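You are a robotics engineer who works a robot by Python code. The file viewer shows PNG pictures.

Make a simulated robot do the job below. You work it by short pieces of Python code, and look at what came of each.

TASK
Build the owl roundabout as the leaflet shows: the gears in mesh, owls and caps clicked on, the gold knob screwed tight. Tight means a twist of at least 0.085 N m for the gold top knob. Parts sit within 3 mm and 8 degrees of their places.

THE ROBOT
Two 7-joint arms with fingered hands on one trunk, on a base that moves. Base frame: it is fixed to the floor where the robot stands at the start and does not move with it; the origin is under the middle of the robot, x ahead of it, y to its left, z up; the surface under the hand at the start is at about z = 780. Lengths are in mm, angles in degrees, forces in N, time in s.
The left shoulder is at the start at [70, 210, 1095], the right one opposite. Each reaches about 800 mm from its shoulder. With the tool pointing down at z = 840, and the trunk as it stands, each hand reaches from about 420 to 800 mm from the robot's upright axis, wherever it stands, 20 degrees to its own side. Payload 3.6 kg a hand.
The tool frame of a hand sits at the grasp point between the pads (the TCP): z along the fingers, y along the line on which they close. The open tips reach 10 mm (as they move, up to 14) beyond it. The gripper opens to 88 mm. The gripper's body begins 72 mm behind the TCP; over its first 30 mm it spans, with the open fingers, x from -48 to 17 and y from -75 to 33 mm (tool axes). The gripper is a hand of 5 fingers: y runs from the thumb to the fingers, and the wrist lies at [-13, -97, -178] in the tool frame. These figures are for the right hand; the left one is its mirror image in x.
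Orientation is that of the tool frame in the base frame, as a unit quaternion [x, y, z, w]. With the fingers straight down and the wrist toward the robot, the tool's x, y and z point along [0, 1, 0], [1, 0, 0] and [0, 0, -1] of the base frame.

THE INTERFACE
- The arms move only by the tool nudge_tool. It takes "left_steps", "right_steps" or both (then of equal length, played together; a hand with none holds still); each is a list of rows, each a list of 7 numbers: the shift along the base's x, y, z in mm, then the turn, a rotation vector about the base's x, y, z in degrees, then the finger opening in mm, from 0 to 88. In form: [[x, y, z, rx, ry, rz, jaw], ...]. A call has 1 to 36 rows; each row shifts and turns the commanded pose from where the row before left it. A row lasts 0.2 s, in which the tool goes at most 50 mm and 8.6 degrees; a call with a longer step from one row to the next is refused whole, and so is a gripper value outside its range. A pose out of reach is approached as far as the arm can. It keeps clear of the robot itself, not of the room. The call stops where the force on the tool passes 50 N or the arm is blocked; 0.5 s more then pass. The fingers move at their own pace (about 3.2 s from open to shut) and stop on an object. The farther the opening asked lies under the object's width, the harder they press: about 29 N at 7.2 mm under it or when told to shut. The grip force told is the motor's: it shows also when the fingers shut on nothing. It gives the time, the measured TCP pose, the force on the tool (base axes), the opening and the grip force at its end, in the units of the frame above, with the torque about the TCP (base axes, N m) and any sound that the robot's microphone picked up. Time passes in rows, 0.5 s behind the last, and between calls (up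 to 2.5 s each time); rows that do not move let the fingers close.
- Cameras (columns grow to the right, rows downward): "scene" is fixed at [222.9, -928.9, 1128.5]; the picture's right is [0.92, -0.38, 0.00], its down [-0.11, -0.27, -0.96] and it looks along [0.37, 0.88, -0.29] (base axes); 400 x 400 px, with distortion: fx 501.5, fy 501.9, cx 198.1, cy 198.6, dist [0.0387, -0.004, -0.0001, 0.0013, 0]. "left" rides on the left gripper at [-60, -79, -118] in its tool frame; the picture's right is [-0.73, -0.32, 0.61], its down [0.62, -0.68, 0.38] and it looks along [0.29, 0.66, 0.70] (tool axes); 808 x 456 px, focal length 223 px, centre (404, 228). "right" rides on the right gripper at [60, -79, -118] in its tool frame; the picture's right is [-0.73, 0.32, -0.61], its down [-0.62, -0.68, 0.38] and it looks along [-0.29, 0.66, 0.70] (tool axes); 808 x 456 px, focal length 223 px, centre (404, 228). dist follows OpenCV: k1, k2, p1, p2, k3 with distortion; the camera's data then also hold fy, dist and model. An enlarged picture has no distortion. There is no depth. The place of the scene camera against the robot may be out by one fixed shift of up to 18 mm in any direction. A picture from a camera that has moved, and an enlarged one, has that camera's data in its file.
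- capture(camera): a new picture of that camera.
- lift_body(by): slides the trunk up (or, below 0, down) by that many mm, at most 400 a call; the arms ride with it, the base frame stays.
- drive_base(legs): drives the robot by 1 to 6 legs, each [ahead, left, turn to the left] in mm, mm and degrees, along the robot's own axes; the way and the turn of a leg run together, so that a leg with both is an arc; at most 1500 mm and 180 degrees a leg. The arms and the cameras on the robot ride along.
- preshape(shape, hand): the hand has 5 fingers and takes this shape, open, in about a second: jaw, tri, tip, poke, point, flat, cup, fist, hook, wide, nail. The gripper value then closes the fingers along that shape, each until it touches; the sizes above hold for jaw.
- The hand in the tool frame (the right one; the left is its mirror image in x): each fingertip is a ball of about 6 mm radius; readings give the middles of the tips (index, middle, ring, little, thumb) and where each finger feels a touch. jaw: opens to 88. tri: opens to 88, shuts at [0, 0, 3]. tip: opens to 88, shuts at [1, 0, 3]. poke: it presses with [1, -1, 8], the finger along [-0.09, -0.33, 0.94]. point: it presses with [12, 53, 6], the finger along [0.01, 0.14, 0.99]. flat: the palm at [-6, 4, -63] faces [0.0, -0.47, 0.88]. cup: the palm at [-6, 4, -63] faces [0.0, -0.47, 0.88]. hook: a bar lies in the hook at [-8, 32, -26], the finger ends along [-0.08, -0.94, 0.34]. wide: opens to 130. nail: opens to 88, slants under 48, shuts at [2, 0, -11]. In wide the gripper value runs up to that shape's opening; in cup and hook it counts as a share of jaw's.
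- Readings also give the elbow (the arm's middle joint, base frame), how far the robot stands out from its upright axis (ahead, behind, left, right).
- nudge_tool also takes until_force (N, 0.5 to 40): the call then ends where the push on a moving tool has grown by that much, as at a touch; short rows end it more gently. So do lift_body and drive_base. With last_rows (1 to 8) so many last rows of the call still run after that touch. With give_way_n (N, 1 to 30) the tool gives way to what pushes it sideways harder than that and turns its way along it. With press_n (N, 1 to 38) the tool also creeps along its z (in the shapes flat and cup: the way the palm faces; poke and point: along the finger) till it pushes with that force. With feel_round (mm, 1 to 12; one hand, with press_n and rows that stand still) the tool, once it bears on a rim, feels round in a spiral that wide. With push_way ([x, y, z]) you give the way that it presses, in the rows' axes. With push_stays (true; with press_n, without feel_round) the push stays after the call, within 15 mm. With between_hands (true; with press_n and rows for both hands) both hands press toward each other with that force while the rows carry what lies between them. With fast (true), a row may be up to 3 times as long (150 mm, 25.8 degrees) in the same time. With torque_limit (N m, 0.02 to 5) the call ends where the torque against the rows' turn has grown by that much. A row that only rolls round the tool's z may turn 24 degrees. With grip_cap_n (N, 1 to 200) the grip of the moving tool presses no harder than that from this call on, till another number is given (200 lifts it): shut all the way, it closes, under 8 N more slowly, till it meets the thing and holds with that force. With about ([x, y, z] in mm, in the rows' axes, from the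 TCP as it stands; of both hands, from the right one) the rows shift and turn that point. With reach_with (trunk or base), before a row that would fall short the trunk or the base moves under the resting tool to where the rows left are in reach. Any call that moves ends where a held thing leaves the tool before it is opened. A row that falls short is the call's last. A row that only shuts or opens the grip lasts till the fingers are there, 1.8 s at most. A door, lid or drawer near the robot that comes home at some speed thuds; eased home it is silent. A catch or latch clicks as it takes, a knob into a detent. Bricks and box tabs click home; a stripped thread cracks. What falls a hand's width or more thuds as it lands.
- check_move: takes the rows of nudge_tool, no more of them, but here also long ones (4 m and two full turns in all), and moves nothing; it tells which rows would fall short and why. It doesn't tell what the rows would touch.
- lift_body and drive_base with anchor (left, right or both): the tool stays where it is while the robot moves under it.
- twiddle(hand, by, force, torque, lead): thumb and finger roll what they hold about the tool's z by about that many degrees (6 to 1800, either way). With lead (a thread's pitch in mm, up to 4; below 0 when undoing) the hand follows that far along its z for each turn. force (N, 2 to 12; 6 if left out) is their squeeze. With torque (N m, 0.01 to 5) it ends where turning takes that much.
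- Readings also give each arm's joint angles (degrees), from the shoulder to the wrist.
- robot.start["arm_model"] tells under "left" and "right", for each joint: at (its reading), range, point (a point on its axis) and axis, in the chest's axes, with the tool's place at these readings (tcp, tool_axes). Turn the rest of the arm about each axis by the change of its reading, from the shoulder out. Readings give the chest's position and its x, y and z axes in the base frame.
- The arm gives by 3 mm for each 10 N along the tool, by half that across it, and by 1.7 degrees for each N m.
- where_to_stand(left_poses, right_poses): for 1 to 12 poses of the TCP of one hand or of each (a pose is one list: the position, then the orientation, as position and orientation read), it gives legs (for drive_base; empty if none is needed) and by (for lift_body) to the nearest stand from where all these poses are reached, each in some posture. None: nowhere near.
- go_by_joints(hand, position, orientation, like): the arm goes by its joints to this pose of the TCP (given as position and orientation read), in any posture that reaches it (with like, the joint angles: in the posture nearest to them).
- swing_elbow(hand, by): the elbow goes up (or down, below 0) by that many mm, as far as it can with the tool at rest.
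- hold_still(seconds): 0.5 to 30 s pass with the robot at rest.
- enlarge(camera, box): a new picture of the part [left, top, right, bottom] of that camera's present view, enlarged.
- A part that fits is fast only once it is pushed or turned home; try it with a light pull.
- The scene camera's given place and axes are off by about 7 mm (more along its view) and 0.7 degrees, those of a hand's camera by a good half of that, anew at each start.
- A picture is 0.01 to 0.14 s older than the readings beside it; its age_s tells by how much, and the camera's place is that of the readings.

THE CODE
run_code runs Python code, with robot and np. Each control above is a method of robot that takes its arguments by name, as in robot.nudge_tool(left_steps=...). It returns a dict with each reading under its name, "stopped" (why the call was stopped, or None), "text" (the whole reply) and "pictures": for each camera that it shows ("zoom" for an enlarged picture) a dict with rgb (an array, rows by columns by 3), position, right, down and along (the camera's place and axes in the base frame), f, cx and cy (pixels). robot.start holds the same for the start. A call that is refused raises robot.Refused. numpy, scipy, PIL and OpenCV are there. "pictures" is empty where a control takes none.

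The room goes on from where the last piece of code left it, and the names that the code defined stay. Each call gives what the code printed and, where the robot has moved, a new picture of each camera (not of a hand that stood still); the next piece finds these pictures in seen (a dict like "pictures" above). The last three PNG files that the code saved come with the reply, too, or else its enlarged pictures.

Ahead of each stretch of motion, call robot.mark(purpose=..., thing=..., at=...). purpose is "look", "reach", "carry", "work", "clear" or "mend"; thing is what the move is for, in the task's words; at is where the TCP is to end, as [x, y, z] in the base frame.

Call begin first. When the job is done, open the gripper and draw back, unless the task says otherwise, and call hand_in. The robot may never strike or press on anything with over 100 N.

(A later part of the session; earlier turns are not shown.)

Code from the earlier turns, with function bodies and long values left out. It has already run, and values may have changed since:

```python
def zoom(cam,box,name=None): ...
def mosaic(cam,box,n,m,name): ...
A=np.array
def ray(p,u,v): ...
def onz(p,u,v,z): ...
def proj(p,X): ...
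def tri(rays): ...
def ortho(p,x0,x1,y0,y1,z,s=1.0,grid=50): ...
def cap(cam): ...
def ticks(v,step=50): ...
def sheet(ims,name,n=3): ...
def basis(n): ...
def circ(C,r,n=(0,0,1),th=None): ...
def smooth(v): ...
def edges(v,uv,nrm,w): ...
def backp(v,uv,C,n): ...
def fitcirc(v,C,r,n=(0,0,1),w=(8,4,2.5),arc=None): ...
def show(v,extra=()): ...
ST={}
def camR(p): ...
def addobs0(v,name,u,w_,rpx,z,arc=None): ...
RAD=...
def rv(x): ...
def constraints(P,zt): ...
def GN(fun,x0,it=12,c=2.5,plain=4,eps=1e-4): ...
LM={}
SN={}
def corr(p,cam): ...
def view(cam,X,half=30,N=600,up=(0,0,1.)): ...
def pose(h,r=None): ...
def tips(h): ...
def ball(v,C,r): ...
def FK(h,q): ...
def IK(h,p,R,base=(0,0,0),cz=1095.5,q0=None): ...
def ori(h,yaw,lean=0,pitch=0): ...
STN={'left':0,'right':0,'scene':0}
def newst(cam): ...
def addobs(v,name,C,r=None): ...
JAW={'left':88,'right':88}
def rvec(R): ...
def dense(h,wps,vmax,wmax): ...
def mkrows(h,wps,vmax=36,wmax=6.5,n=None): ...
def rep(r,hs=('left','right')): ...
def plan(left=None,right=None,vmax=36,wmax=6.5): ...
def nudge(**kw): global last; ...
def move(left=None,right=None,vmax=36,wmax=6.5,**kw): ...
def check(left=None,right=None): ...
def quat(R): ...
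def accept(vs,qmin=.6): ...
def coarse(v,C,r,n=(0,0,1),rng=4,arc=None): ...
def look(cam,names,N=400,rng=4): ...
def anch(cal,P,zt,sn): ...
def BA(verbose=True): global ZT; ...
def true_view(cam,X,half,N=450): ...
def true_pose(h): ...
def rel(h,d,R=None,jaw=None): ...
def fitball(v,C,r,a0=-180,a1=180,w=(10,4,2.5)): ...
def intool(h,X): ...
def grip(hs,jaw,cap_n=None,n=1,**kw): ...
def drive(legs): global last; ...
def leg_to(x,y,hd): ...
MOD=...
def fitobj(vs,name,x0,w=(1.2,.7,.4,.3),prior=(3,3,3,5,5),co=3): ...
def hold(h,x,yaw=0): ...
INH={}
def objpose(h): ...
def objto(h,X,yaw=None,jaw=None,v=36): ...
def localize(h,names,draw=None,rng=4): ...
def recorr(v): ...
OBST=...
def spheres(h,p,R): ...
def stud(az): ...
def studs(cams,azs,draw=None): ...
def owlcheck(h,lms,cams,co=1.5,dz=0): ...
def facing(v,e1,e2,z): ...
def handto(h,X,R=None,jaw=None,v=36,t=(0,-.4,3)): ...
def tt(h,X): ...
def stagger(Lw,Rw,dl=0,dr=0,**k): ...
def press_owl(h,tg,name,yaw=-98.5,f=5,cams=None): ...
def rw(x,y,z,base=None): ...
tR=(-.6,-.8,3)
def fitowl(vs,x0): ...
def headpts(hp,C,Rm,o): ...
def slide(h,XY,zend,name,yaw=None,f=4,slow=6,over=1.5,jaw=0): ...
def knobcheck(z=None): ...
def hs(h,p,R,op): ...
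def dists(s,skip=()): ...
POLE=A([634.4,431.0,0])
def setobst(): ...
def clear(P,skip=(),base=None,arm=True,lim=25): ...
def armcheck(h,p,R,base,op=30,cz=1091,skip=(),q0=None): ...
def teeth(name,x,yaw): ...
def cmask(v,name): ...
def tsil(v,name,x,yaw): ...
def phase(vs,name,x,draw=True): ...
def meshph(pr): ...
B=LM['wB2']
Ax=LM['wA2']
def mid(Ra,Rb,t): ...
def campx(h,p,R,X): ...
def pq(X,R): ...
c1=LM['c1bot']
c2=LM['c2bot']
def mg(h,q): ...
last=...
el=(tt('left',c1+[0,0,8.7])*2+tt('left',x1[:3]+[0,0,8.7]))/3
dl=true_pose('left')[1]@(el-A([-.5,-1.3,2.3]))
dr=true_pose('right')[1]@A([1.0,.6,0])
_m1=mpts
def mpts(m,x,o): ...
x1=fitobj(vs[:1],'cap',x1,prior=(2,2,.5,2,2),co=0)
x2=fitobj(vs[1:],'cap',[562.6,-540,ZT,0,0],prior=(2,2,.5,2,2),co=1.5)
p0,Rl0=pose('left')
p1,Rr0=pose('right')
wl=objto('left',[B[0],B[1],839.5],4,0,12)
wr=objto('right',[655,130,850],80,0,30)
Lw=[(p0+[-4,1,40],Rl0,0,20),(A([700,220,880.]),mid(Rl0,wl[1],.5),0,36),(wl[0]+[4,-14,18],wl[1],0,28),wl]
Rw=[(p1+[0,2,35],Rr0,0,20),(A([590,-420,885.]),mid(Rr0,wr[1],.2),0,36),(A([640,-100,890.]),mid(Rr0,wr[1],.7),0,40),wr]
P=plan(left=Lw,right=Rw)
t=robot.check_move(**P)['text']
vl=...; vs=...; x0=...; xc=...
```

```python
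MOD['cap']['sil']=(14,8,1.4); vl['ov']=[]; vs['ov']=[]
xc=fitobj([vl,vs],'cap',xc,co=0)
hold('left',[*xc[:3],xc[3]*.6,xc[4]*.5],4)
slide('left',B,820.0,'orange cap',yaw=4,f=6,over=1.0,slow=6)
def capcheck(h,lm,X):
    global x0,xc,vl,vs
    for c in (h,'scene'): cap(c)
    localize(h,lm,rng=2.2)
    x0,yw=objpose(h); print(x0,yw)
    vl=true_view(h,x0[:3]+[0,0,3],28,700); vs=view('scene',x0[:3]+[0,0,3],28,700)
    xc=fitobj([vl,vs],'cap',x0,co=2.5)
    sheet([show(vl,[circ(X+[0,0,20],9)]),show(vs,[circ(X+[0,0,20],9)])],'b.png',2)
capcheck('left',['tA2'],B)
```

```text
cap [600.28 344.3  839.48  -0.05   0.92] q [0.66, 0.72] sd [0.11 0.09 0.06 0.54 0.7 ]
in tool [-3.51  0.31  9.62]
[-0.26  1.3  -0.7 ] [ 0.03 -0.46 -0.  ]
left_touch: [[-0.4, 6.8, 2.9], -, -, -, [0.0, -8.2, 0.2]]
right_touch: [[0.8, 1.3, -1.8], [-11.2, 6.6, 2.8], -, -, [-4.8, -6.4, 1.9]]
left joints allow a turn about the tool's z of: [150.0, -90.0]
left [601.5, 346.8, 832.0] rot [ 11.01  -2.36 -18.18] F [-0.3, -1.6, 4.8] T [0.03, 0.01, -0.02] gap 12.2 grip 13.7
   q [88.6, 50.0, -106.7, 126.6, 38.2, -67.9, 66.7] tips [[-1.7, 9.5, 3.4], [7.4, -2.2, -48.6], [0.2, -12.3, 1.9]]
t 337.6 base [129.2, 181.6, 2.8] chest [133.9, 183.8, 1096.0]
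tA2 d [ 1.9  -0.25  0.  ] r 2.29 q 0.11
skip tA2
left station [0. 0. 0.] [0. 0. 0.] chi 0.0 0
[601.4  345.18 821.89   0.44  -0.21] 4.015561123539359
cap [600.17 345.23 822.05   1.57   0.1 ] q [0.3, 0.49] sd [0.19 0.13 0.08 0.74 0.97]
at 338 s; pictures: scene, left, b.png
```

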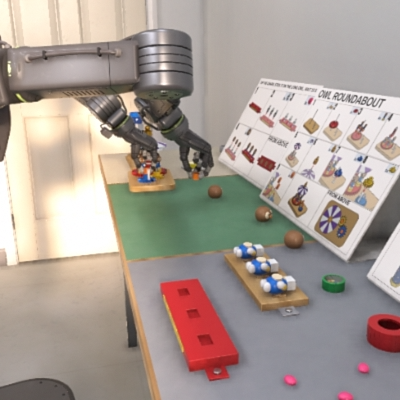

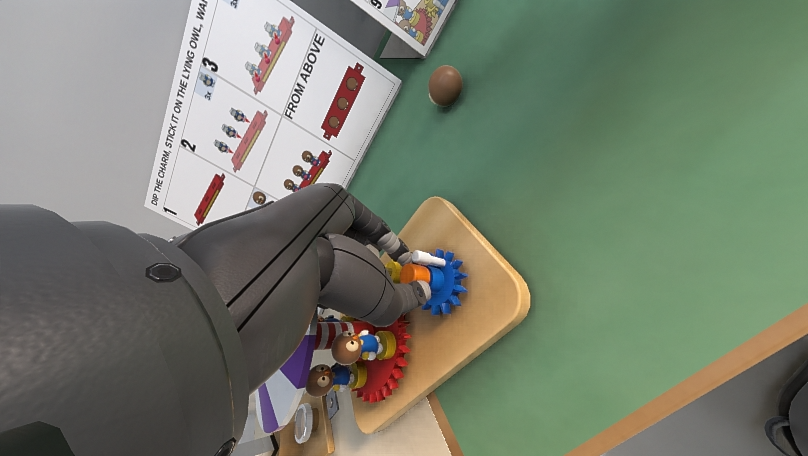

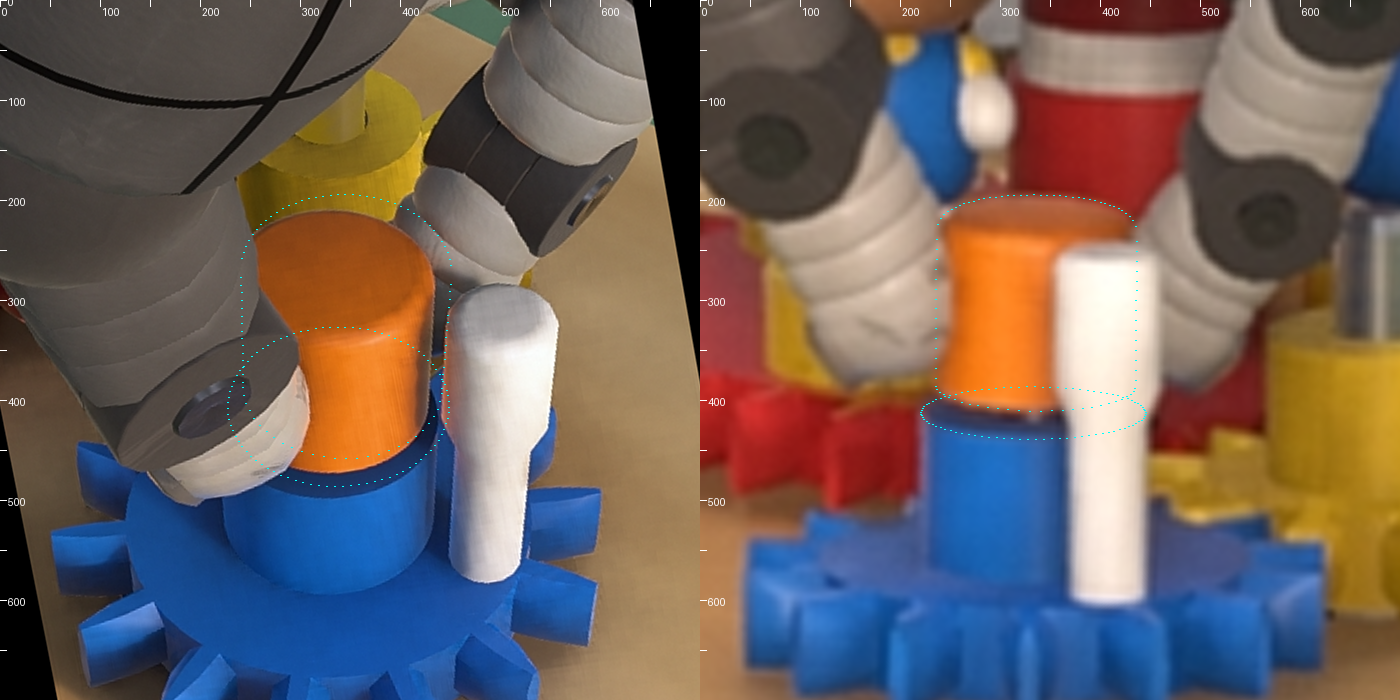

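```python
print(last['right_fingertips'],last['right_finger_gap'],last['right_grip_force'])
cap('right'); X=pose('right')[0]+[0,0,-4]
newst('right'); SN[STN['right'],'right']=np.zeros(6)
vv=[view('right',X,28,600),view('scene',X,28,600)]
sheet([show(v) for v in vv],'b.png',3)
```

```text
[[4.9, 1.0, 0.5], [-13.4, 9.6, 2.1], [-21.1, -4.2, -55.3], [-30.8, -5.5, -60.3], [-2.6, -9.7, 1.5]] 8.3 13.6
at 338 s; pictures: b.png
```

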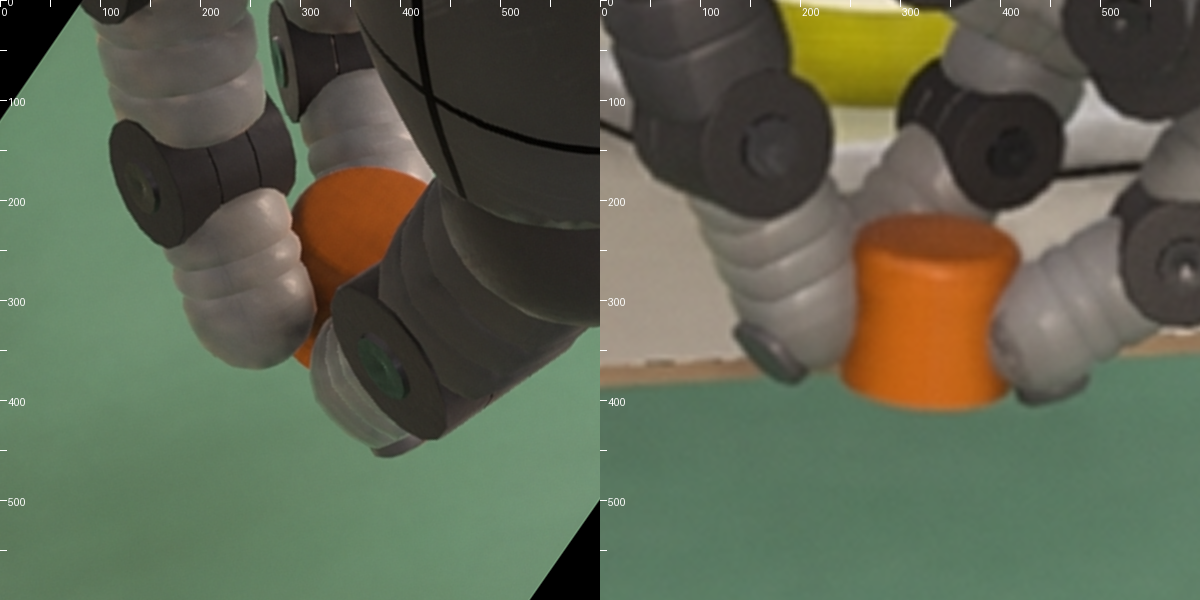

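```python
r=robot.capture(camera='right'); print(r['text'])
xq=fitobj(vv,'cap',[X[0]+1,X[1]-7,X[2]-6,0,0],prior=(3,3,3,10,10),co=4); print(tt('right',xq[:3]+rv([xq[3],xq[4],0])@[0,0,8]))
sheet([show(v) for v in vv],'b.png',3)
```

```text
taken
cap [653.82 124.73 850.84   6.36   1.11] q [0.17, 0.68] sd [0.14 0.15 0.06 0.83 1.02]
[-8.35  0.34  0.84]
at 338 s; pictures: b.png
```

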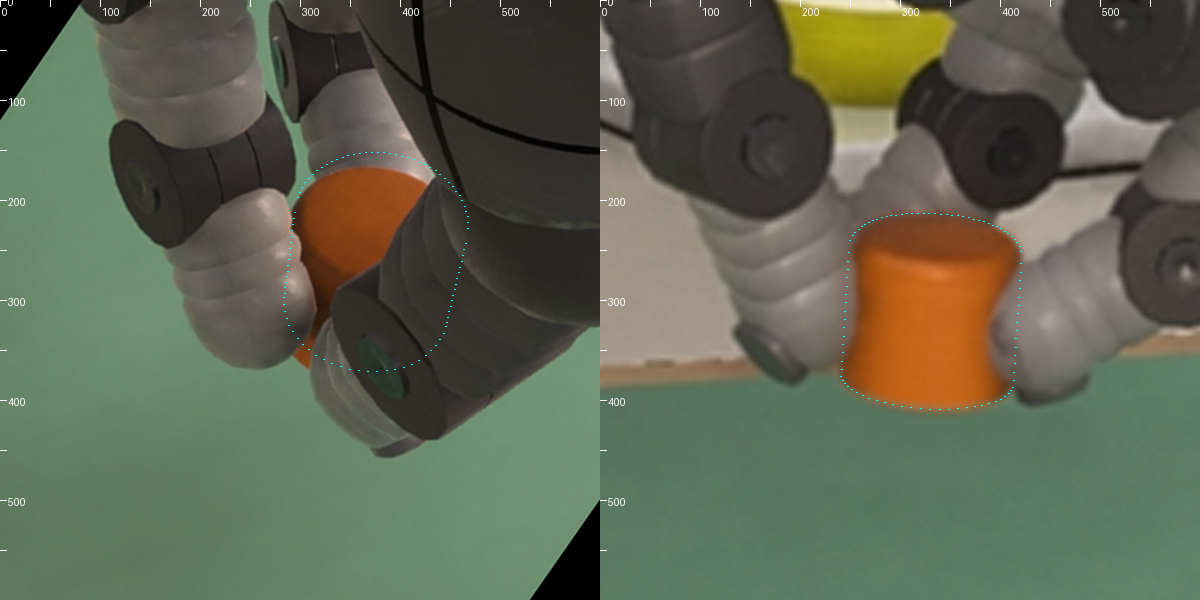

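```python
robot.mark(purpose='carry',thing='orange cap',at=pose('right')[0].round(1).tolist())
grip('right',0,7)
for c in ('right','scene'): cap(c)
vv2=[view('right',X,28,600),view('scene',X,28,600)]
xq=fitobj(vv2,'cap',xq+[-.5,.5,0,0,0],prior=(3,3,3,10,10),co=2); print(tt('right',xq[:3]+rv([xq[3],xq[4],0])@[0,0,8])); print(last['left_force'])
sheet([show(v) for v in vv2],'b.png',3)
```

```text
left_mean force: [-0.58, -0.22, 5.41]
left_touch: [[-0.2, 6.4, 3.1], -, -, -, [-0.4, -7.8, 2.1]]
right_mean force: [0.01, 0.19, -0.17]
right_touch: [[1.7, 2.7, 0.1], [-5.9, 9.7, 2.9], -, -, [-3.5, -4.5, 2.0]]
right joints allow a turn about the tool's z of: [100.0, -50.0]
right [654.1, 132.0, 860.7] rot [ 8.11 -0.16 -3.24] F [0.3, 0.0, 0.1] T [0.0, 0.0, 0.01] gap 8.2 grip 6.9
   q [96.1, 36.2, -108.6, 115.2, -131.4, 67.5, -79.9] tips [[6.6, 3.1, 0.2], [-5.6, 12.8, 3.7], [-4.1, -10.7, 2.3]]
t 338.5 base [129.2, 181.6, 2.8] chest [133.8, 183.7, 1095.9]
cap [653.93 126.83 850.67  12.66   5.62] q [0.2, 0.79] sd [0.13 0.16 0.06 0.9  0.97]
[-7.12  1.01  1.26]
[0.3, -0.5, 5.8]
at 338 s; pictures: scene, b.png
```

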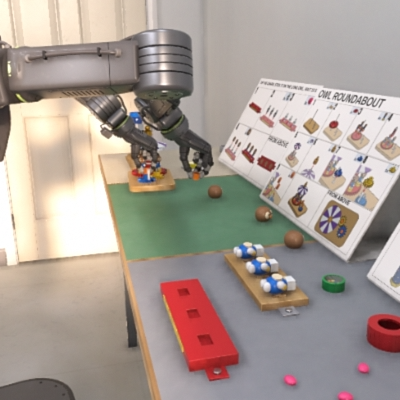

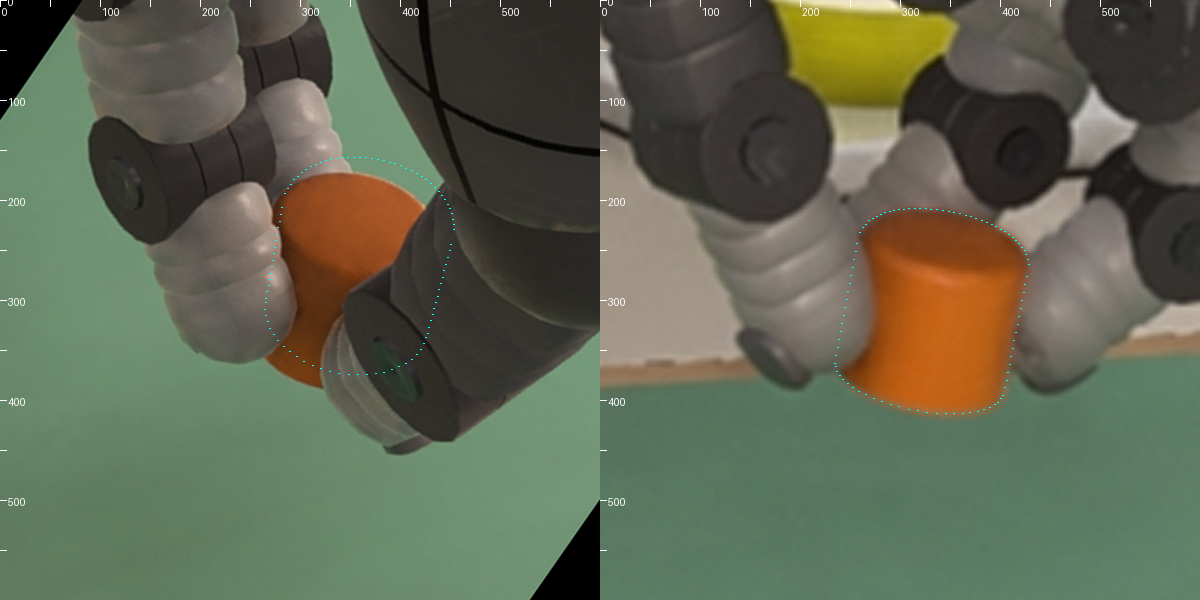

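```python
robot.mark(purpose='work',thing='orange cap',at=[601.2,346.5,829.5])
nudge(left_steps=[[-.3,-.3,-1,0,0,0,0]]+[[0,0,-.8,0,0,0,0]]*3,until_force=10)
print(last['right_fingertips'])
for c in ('left','right','scene'): cap(c)
vs=view('scene',B+[0,0,24],28,600); xc=fitobj([vs],'cap',[B[0],B[1],820.5,0,0],prior=(.3,.3,2,2,2),co=2)
vv2=[view('right',X,28,600),view('scene',X,28,600)]; xq=fitobj(vv2[1:],'cap',xq,prior=(1,1,3,10,10),co=2)
sheet([show(view('left',B+[0,0,24],28,600)),show(vs,[circ(B+[0,0,20],9)])]+[show(v) for v in vv2],'b.png',2)
```

```text
left_touch: [[-0.6, 6.6, 3.3], -, -, -, [0.0, -8.0, 1.7]]
right_touch: [[3.3, 4.1, 0.6], [-5.6, 7.1, 2.4], -, -, [-1.9, -7.6, 2.1]]
left joints allow a turn about the tool's z of: [150.0, -90.0]
heard: snap
left [601.1, 346.8, 827.7] rot [ 10.93  -2.45 -18.18] F [-2.5, 1.1, 9.5] T [-0.03, -0.02, 0.03] gap 12.3 grip 13.6
   q [88.2, 50.0, -106.8, 126.4, 37.7, -67.7, 66.8] tips [[-1.7, 9.5, 3.4], [7.4, -2.2, -48.6], [0.2, -12.3, 1.9]]
t 339.9 base [129.2, 181.7, 2.8] chest [132.9, 184.5, 1096.7]
[[7.1, 5.0, 1.6], [-7.6, 10.3, 2.8], [-20.5, -3.8, -53.3], [-30.7, -5.5, -59.8], [0.1, -10.6, 1.8]]
cap [600.58 345.59 820.82   2.41   4.11] q [0.49] sd [0.18 0.3  0.1  0.97 1.2 ]
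cap [652.12 127.08 851.04   8.97  -0.03] q [0.64] sd [0.53 1.22 0.32 1.01 1.14]
at 340 s; pictures: scene, b.png
```

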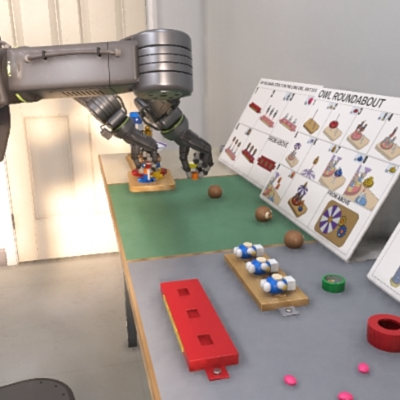

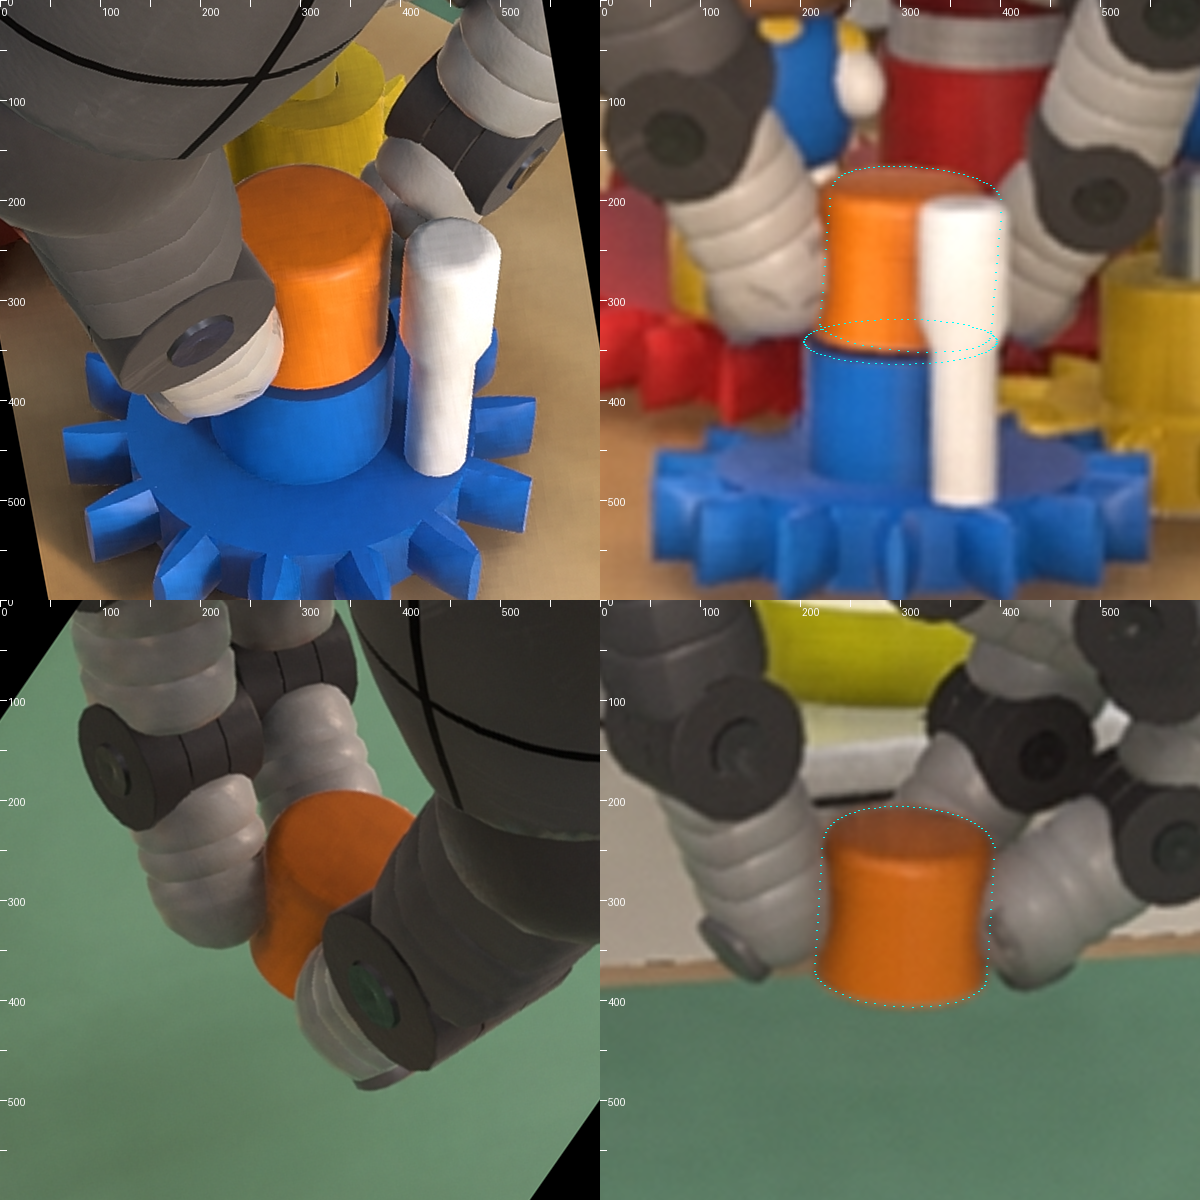

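```python
robot.mark(purpose='work',thing='orange cap',at=[600.7,346.8,831.7])
nudge(left_steps=[[-.4,0,1.4,0,0,0,0],[0,0,1.4,0,0,0,0],[0,0,1.2,0,0,0,0]])
print(last['right_fingertips'])
for c in ('left','right','scene'): cap(c)
vs=view('scene',B+[0,0,24],28,600); xc=fitobj([vs],'cap',[B[0],B[1],820.5,0,0],prior=(.3,.3,2,2,2),co=2)
vv2=[view('right',X,28,600),view('scene',X,28,600)]; xq=fitobj(vv2[1:],'cap',xq,prior=(1,1,3,10,10),co=2)
sheet([show(view('left',B+[0,0,24],28,600)),show(vs,[circ(B+[0,0,20],9)])]+[show(v) for v in vv2],'b.png',2)
```

```text
left_touch: [[-0.4, 7.3, 3.3], -, -, -, [-0.5, -8.4, 2.5]]
right_touch: [[1.0, 4.3, 1.7], [-5.8, 7.3, 3.4], -, -, [-2.4, -6.9, 0.7]]
left joints allow a turn about the tool's z of: [150.0, -90.0]
left [599.8, 345.5, 830.7] rot [ 11.01  -2.36 -18.18] F [-0.2, 0.3, 3.3] T [-0.04, -0.01, -0.01] gap 12.3 grip 14.1
   q [90.3, 49.7, -108.6, 126.7, 38.4, -67.2, 67.7] tips [[-1.7, 9.5, 3.4], [7.4, -2.2, -48.6], [0.2, -12.3, 1.9]]
t 340.9 base [129.2, 181.6, 2.8] chest [133.1, 183.9, 1095.7]
[[5.9, 5.2, 1.8], [-6.9, 10.4, 3.0], [-21.4, -3.9, -54.9], [-30.7, -5.5, -59.8], [-0.7, -10.9, 3.2]]
cap [600.41 345.59 820.82   2.34   2.99] q [0.46] sd [0.18 0.3  0.09 0.9  1.27]
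cap [652.63 127.1  850.72  10.39  -2.41] q [0.71] sd [0.42 0.97 0.26 1.02 1.04]
at 341 s; pictures: scene, b.png
```

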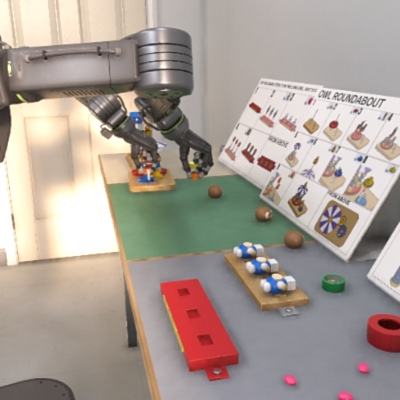

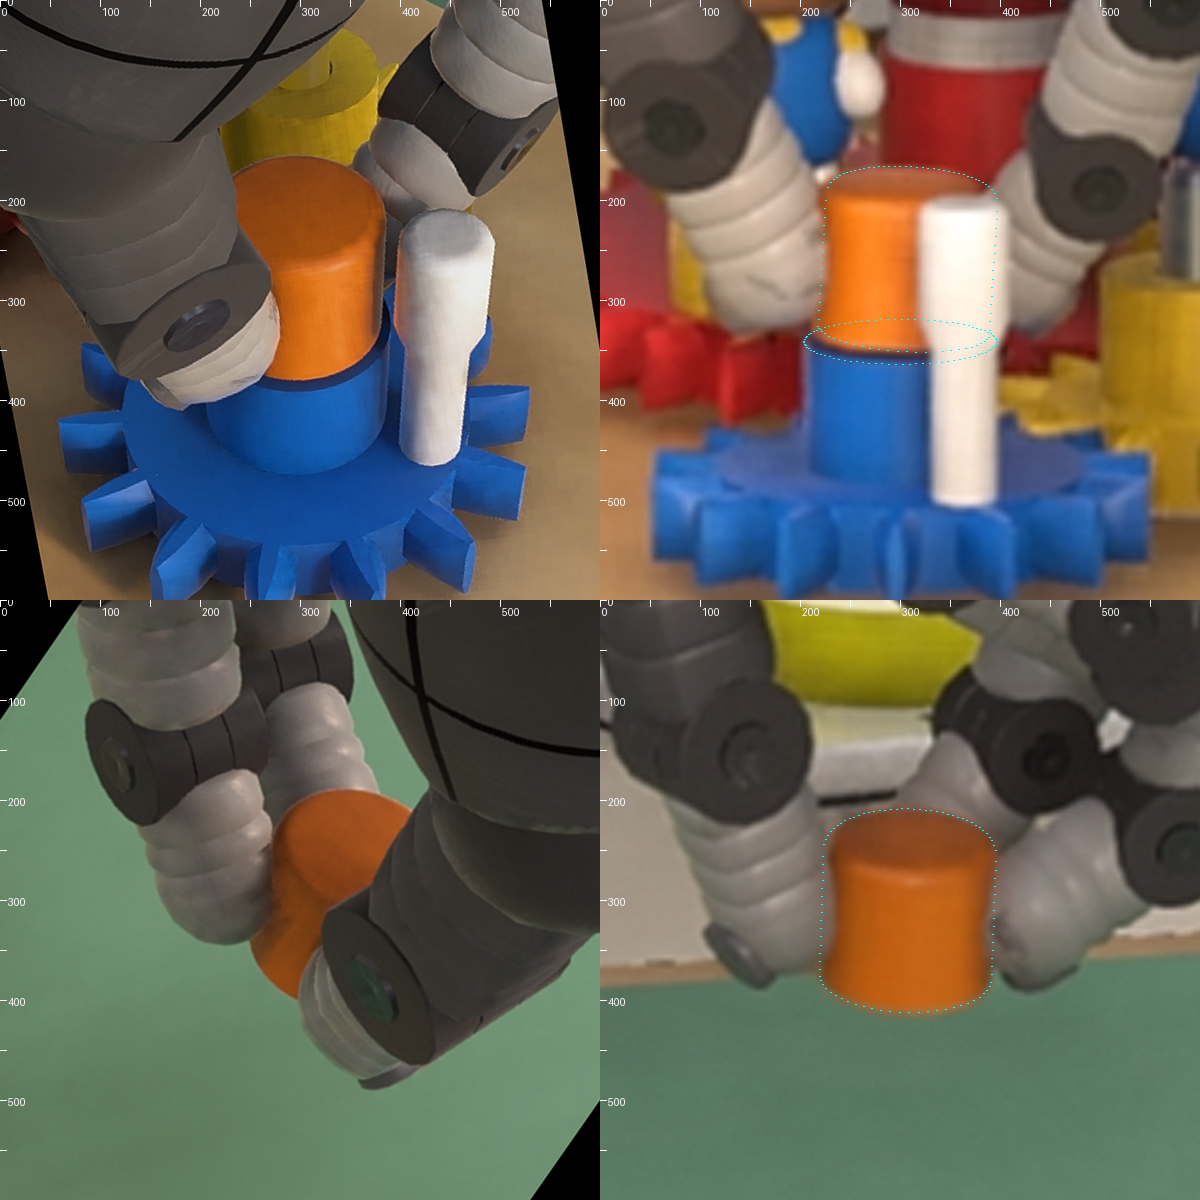

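```python
robot.mark(purpose='work',thing='orange cap',at=[600.0,345.8,834.0])
nudge(left_steps=[[0,0,1.1,0,0,0,0]]*3+[[0]*7]*2)
print(last['right_fingertips'])
for c in ('left','right','scene'): cap(c)
vs=view('scene',B+[0,0,24],28,600); xc=fitobj([vs],'cap',[B[0],B[1],820.5,0,0],prior=(.3,.3,2,2,2),co=2)
vv2=[view('right',X,28,600),view('scene',X,28,600)]; xq=fitobj(vv2[1:],'cap',xq,prior=(1,1,3,10,10),co=2)
sheet([show(view('scene',B+[20,20,0],80,600)),show(vs,[circ(B+[0,0,20],9)])]+[show(v) for v in vv2],'b.png',2)
```

```text
left_mean force: [0.98, 0.55, -2.93]
left_touch: [[0.8, 7.2, 2.0], -, -, -, [-0.9, -7.9, 0.8]]
right_mean force: [-0.14, 0.25, 0.17]
right_touch: [[1.7, 4.2, 2.0], [-5.6, 7.3, 3.3], -, -, [-2.0, -7.1, 2.0]]
left joints allow a turn about the tool's z of: [150.0, -90.0]
left [601.4, 345.0, 829.7] rot [ 10.84  -2.2  -18.25] F [1.7, 0.4, -3.6] T [0.01, -0.01, 0.0] gap 12.2 grip 14.2
   q [90.5, 49.8, -108.5, 126.9, 38.7, -67.4, 67.6] tips [[-1.7, 9.5, 3.4], [7.4, -2.2, -48.6], [-1.4, -12.0, 2.6]]
t 342.0 base [129.2, 181.6, 2.8] chest [134.1, 183.3, 1094.8]
[[5.9, 5.2, 1.8], [-6.9, 10.4, 3.0], [-21.4, -3.9, -54.9], [-30.7, -5.5, -59.8], [-0.7, -10.9, 3.2]]
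cap [600.54 345.59 820.83   2.9    4.78] q [0.47] sd [0.2  0.3  0.1  1.06 1.4 ]
cap [652.78 127.15 850.86  11.    -1.88] q [0.71] sd [0.4  0.94 0.25 1.02 1.1 ]
at 342 s; pictures: scene, b.png
```

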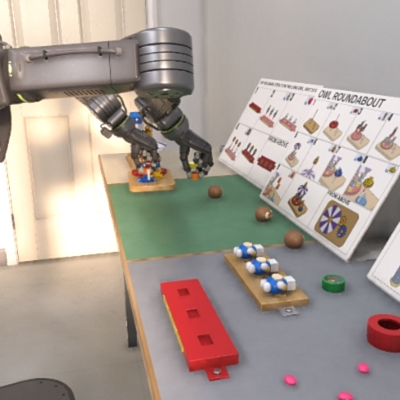

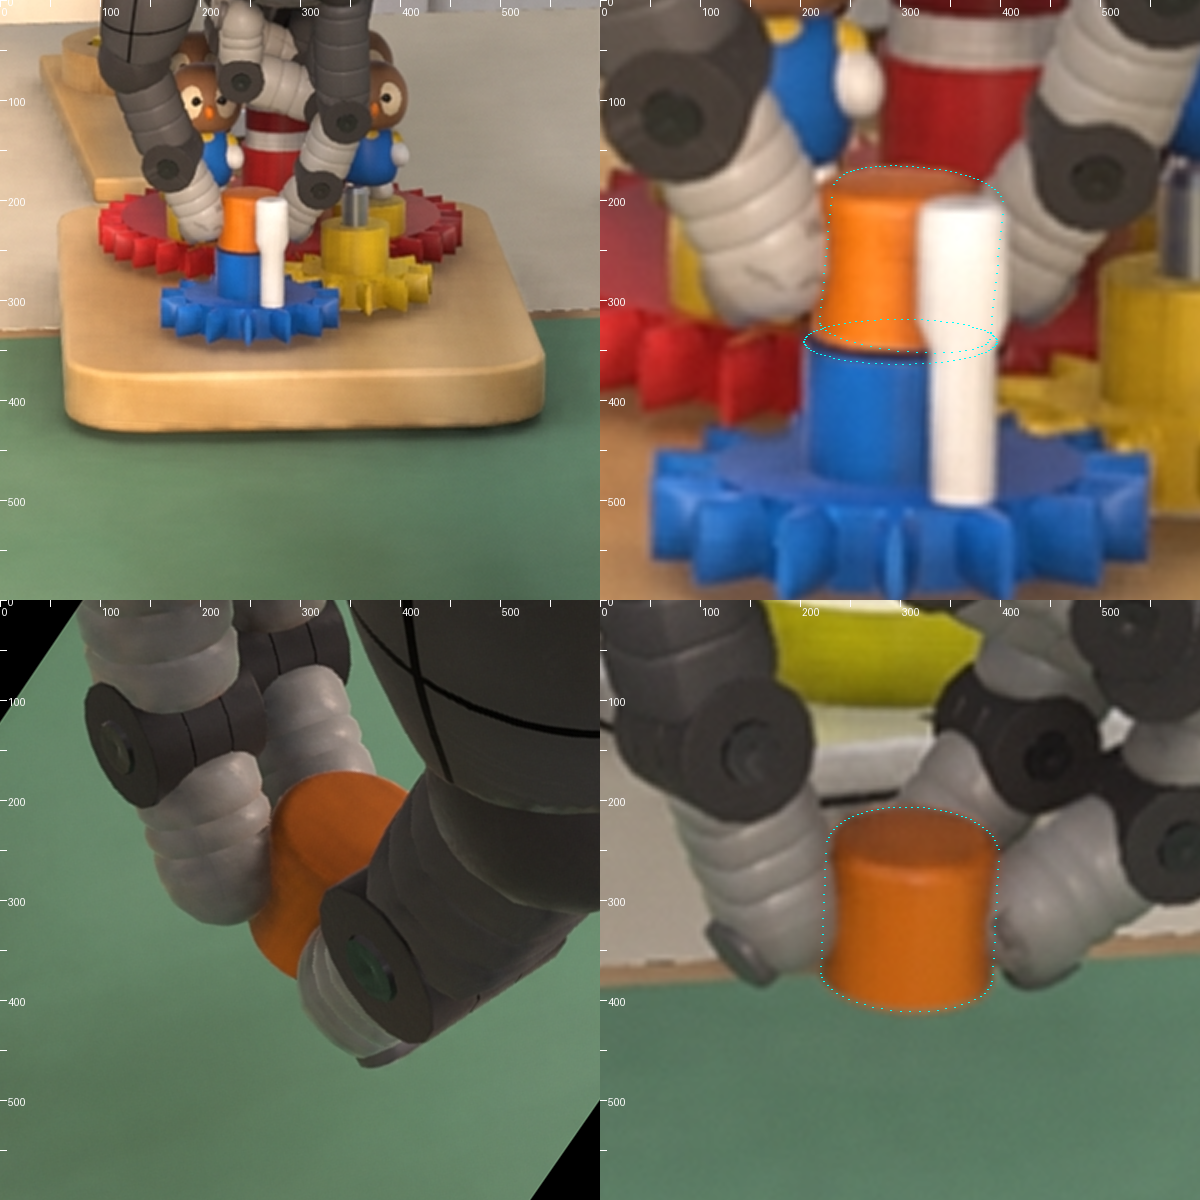

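```python
def toprim(x,H=14,r=7.3):
    Q=rv([x[3],x[4],0]); a=np.radians(np.arange(0,360,6)); return A(x[:3])+np.c_[r*np.cos(a),r*np.sin(a),0*a+H-.3]@Q.T
LM['hubA']=Ax+[0,0,20]; RAD['hubA']=9
newst('right'); SN[STN['right'],'right']=np.zeros(6)
Xc=xq[:3]+[0,0,7]; vr=view('right',Xc,18,600); vs=view('scene',Xc,18,600); vl=view('left',Xc,18,600)
xs=fitobj([vs],'cap',xq,prior=(1,1,3,20,20),co=0); xr_=fitobj([vr],'cap',xs,prior=(3,3,3,10,10),co=3.5)
sheet([show(vr,[toprim(xr_)]),show(vs,[toprim(xs)]),show(vl)],'b.png',3)
hold('right',[*xr_[:3],xs[3],xs[4]],0)
t,Q=INH['right']; tc=t+Q@[0,0,8]; print('pinch centre',tc)
for y in (-15,-8,0,8):
    print(y,[(l,[round(float(min(dists(hs('right',Ax+[0,0,z]-ori('right',y,l)@tc,ori('right',y,l),op))[k] for k in('canopy','cone'))),1) for z,op in((43,8),(29,8),(29,22))]) for l in(0,3,6)],IK('right',Ax+[0,0,33],ori('right',y,3),last['robot x, y, heading'],1095))
```

```text
cap [652.75 127.26 850.83  11.05  -1.63] q [0.67] sd [0.42 0.96 0.26 1.1  1.05]
cap [654.07 128.66 849.96  13.27  -0.29] q [0.53] sd [0.46 0.31 0.72 2.83 2.83]
in tool [-3.64  0.64  9.93]
pinch centre [-4.06  0.47  1.94]
-15 [(0, [-0.4, -8.9, -8.5]), (3, [1.2, -6.3, -5.8]), (6, [2.9, -3.6, -3.2])] (array([ 101.,  -18., -119.,   72., -107.,   72.,  -64.]), 0.0)
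-8 [(0, [1.6, -4.9, -4.2]), (3, [3.5, -2.3, -1.7]), (6, [5.5, 0.3, 0.9])] (array([ 100.,  -15., -118.,   76., -111.,   70.,  -68.]), 0.0)
0 [(0, [3.3, -1.4, -0.9]), (3, [5.1, 1.2, 1.6]), (6, [5.5, 3.8, 4.2])] (array([  99.,  -11., -116.,   79., -116.,   67.,  -74.]), 0.0)
8 [(0, [1.1, -4.5, -4.2]), (3, [3.1, -1.8, -1.5]), (6, [3.5, 0.9, 1.1])] (array([  97.,   -8., -113.,   81., -119.,   64.,  -81.]), 0.0)
at 342 s; pictures: b.png
```

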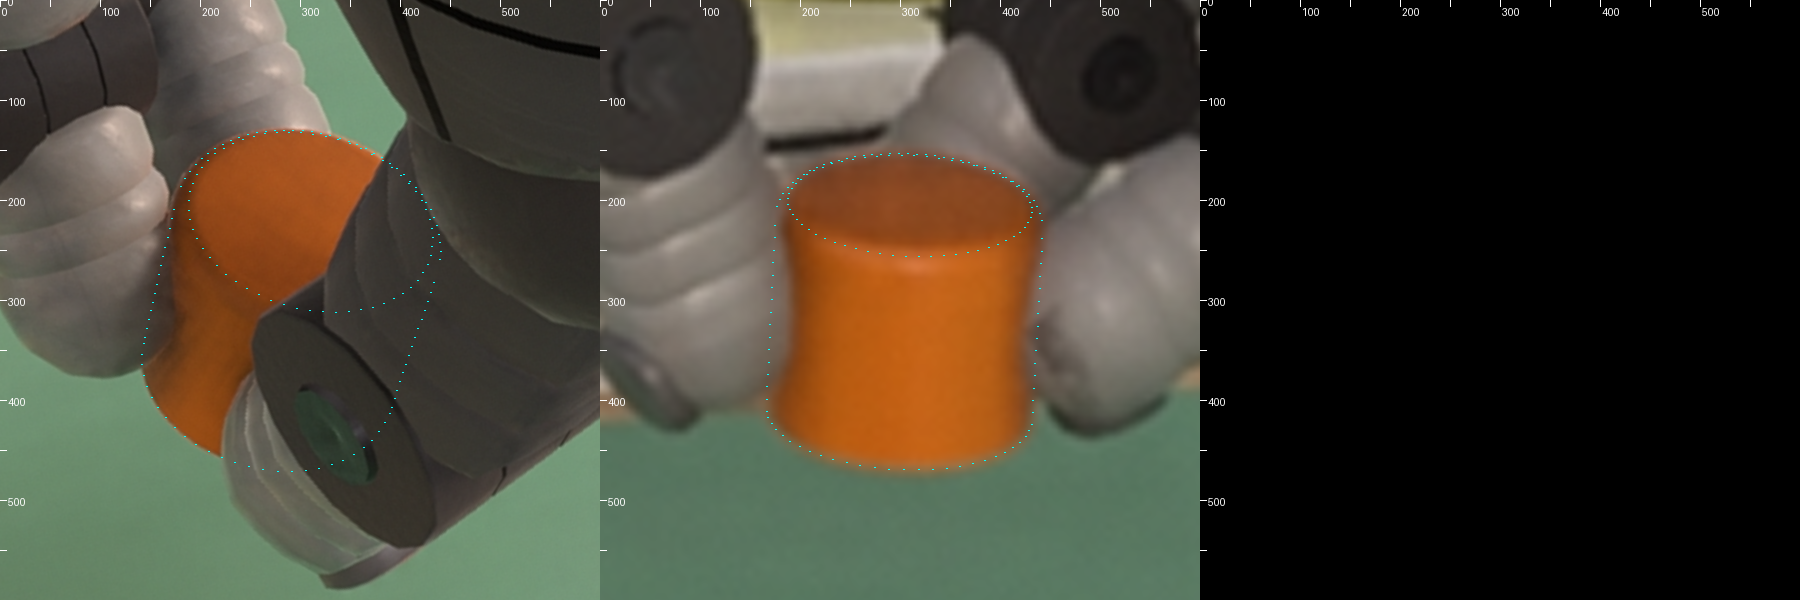

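```python
hold('right',[*xr_[:3],12,-1.2],0); t,Q=INH['right']
OBST['capB']=(B[0],B[1],835,8)
p0,Rl0=pose('left'); p1,Rr0=pose('right')
Rh=ori('right',0,3.5)
Lw=[(p0+[-.5,0,24],Rl0,24,14),(p0+[-28,0,75],Rl0,24,30),(A([545,450,945.]),ori('left',-3,-6),24,36),(A([535,600,945.]),ori('left',15,0),24,36)]
wr=handto('right',[Ax[0],Ax[1]-1.0,834.5],Rh,0,10,t=t)
Rw=[(wr[0]+[8,-50,8],wr[1],0,30),(wr[0]+[1,-12,3],wr[1],0,16),wr]
JAW0=dict(JAW); JAW['left']=24
P=stagger(Lw,Rw,dl=1,dr=7); JAW.update(JAW0)
clear(P,lim=25); t_=robot.check_move(**P)['text']; print(t_[:200],wr[0])
```

```text
in tool [-3.64  0.64  9.93]
{('left', 'A'): (13, 1), ('left', 'B'): (2, 0), ('left', 'owls'): (22, 0), ('left', 'crank'): (1, 0), ('left', 'blu'): (11, 0), ('left', 'yel'): (14, 0), ('left', 'capB'): (-3, 0), ('left', 'canopy'): (8, 0), ('right', 'crank'): (18, 15), ('right', 'capB'): (13, 16), ('right', 'A'): (6, 18), ('right', 'B'): (20, 16), ('right', 'owls'): (8, 18), ('right', 'canopy'): (6, 18), ('right', 'cone'): (24, 18)} hands 85 3 end 103 rows 19
every row is in reach
left fingertips at the last pose, as now bent (base frame): [[544.0, 602.0, 945.0], [530.0, 607.0, 997.0], [524.0, 621.0, 1003.0], [521.0, 629.0, 1007.0], [523.0, 597.0, 946.0]]
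 [634.36 366.23 844.63]
at 342 s; pictures: scene
```

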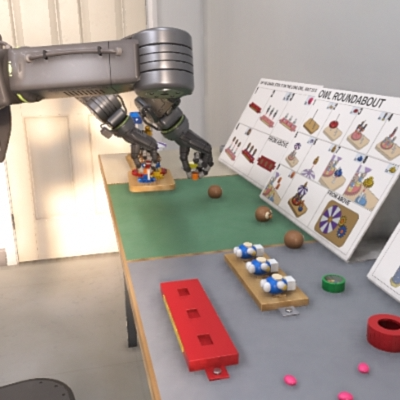

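```python
robot.mark(purpose='carry',thing='orange cap',at=wr[0].round(1).tolist())
nudge(**P)
for c in ('left','right','scene'): cap(c)
LM['discB']=B+[0,0,8]; RAD['discB']=17.3; LM['canrim']=A([*POLE[:2],882.]); RAD['canrim']=52
localize('right',['discB','hubA'],'c.png',rng=2.5)
x0,yw=objpose('right'); print(x0,yw)
vr=true_view('right',x0[:3]+[0,0,0],28,700); vs=view('scene',x0[:3]+[0,0,0],28,700)
xc=fitobj([vr,vs],'cap',x0)
sheet([show(vr,[circ(LM['tA2'],2.29),circ(Ax+[0,0,20],9)]),show(vs,[circ(A([Ax[0],Ax[1],828.5]),3.5),toprim(xc)])],'b.png',2)
```

```text
right_touch: [[3.1, 3.5, 0.8], [-5.6, 7.3, 3.2], -, -, [-2.4, -6.5, 2.3]]
left joints allow a turn about the tool's z of: [90.0, -10.0]
right joints allow a turn about the tool's z of: [30.0, -70.0]
left [533.9, 600.4, 948.7] rot [ 0.08  0.24 15.21] F [1.2, -0.8, 0.0] T [0.01, -0.04, -0.03] gap 23.9 grip 0.0
   q [109.4, 97.1, -100.2, 128.9, 67.2, -72.6, 47.3] tips [[-1.3, 17.9, 3.4], [7.0, -3.5, -40.1], [0.0, -17.8, 2.3]]
right [634.0, 366.8, 843.6] rot [ 3.65 -0.24  0.57] F [-0.6, 0.1, -0.4] T [0.01, -0.01, 0.01] gap 8.4 grip 6.9
   q [89.1, -7.4, -101.9, 80.7, -127.3, 77.8, -80.5] tips [[6.9, 5.0, 2.2], [-6.9, 10.4, 3.0], [0.3, -11.2, 2.0]]
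t 347.8 base [129.2, 181.6, 2.8] chest [132.7, 185.0, 1090.9]
discB d [0.95 1.51 0.  ] r 17.44 q 0.59
hubA d [1.   1.45 0.  ] r 9.29 q 0.36
skip discB
skip hubA
right station [0. 0. 0.] [0. 0. 0.] chi 0.0 0
[634.72 363.8  833.47   7.58  -0.93] 3.7693575012371645
cap [633.41 364.61 834.29   7.41   0.04] q [0.31, 0.65] sd [0.14 0.13 0.05 0.77 0.94]
at 348 s; pictures: scene, right, left, c.png, b.png
```

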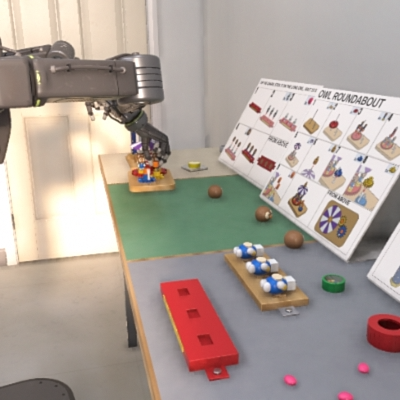

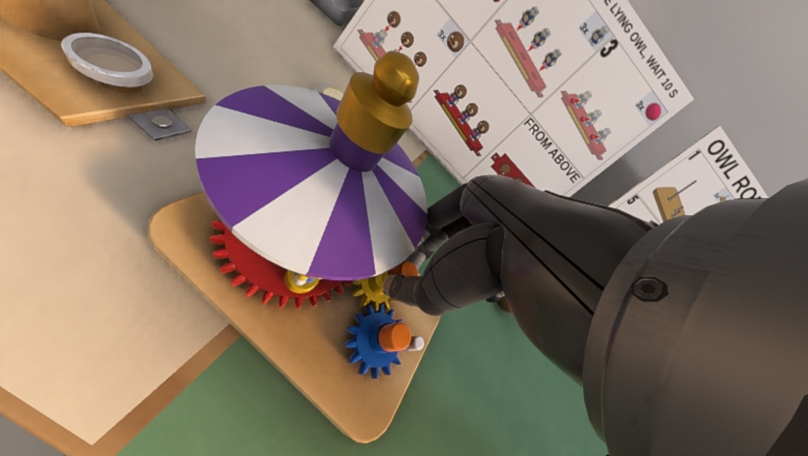

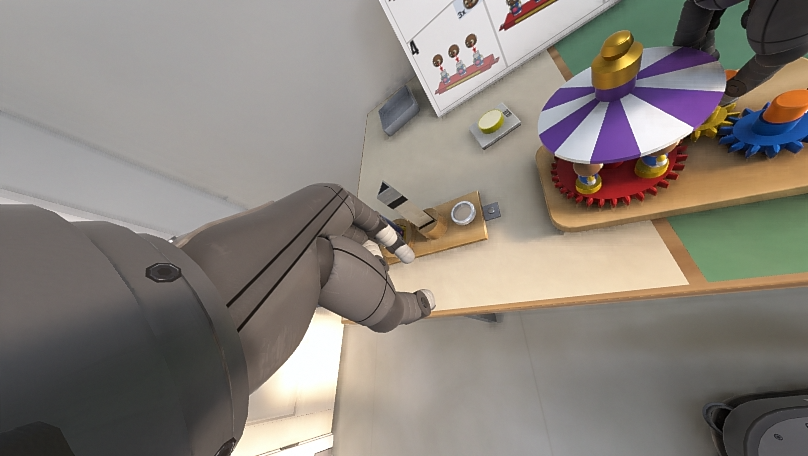

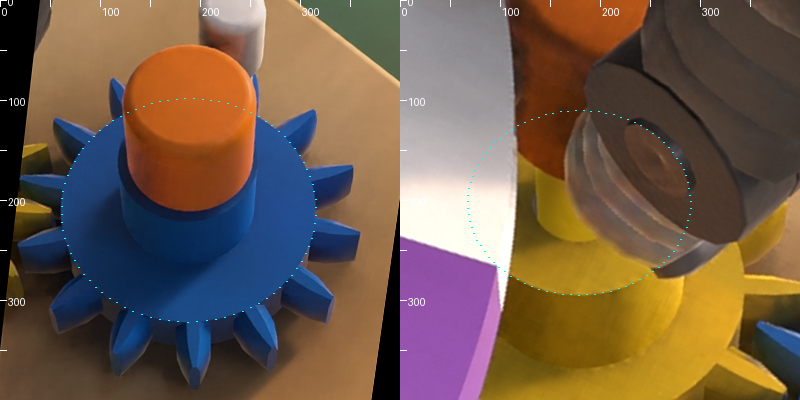

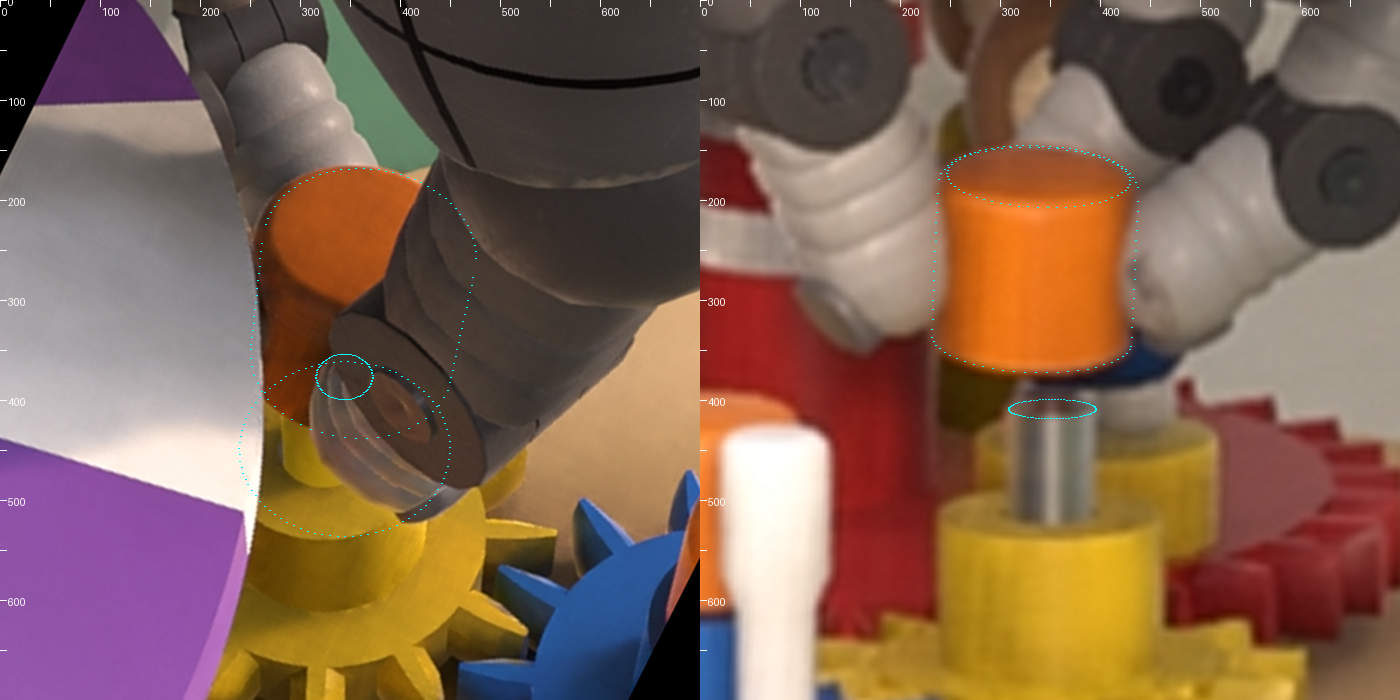

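```python
def setst(h,d):
    newst(h); R=ST[STN[h],h][1]; SN[STN[h],h]=np.r_[R.T@A(d,float),0,0,0]
CB=A([B[0],B[1],820.8])
vb=view('right',CB+[0,0,7],16,500); xb2=fitobj([vb],'cap',[*(CB+[1.2,1.1,-.8]),0,0],prior=(2,2,.05,.3,.3),co=0); d=CB-xb2[:3]; print(d); setst('right',d)
vb2=view('left',CB+[0,0,7],16,500); xb3=fitobj([vb2],'cap',[*CB,0,0],prior=(2,2,2,.3,.3),co=4); print(CB-xb3[:3]); setst('left',CB-xb3[:3])
x0,yw=objpose('right'); print(x0)
vr=true_view('right',x0[:3]+[0,0,2],22,600); vs=view('scene',x0[:3]+[0,0,2],22,600); vl=true_view('left',x0[:3]+[0,0,2],22,600)
xc=fitobj([vr,vs],'cap',x0,co=0); vl['ov']=[mpts(MOD['cap'],xc,vl['position'])[0]]
sheet([show(vr,[circ(Ax+[0,0,20],3.5),circ(Ax+[0,0,20],9)]),show(vs,[circ(A([Ax[0],Ax[1],828.5]),3.5),toprim(xc)]),show(vl,[circ(Ax+[0,0,20],9),circ(Ax+[0,0,20],3.5)]),show(vb),show(vb2),show(true_view('left',A([630,375,885.]),60,600))],'b.png',3)
```

```text
cap [600.87 346.79 820.     2.05   0.83] q [0.95] sd [0.11 0.14 0.05 1.26 0.88]
[-0.77 -1.19  0.8 ]
cap [601.12 345.92 819.63   0.     0.  ] q [0.73] sd [0.49 0.68 0.94 0.29 0.29]
[-1.02 -0.32  1.17]
[633.95 362.62 834.26   7.58  -0.93]
cap [633.04 363.37 834.68   8.13  -0.19] q [0.31, 0.66] sd [0.13 0.13 0.05 0.8  0.94]
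at 348 s; pictures: b.png
```

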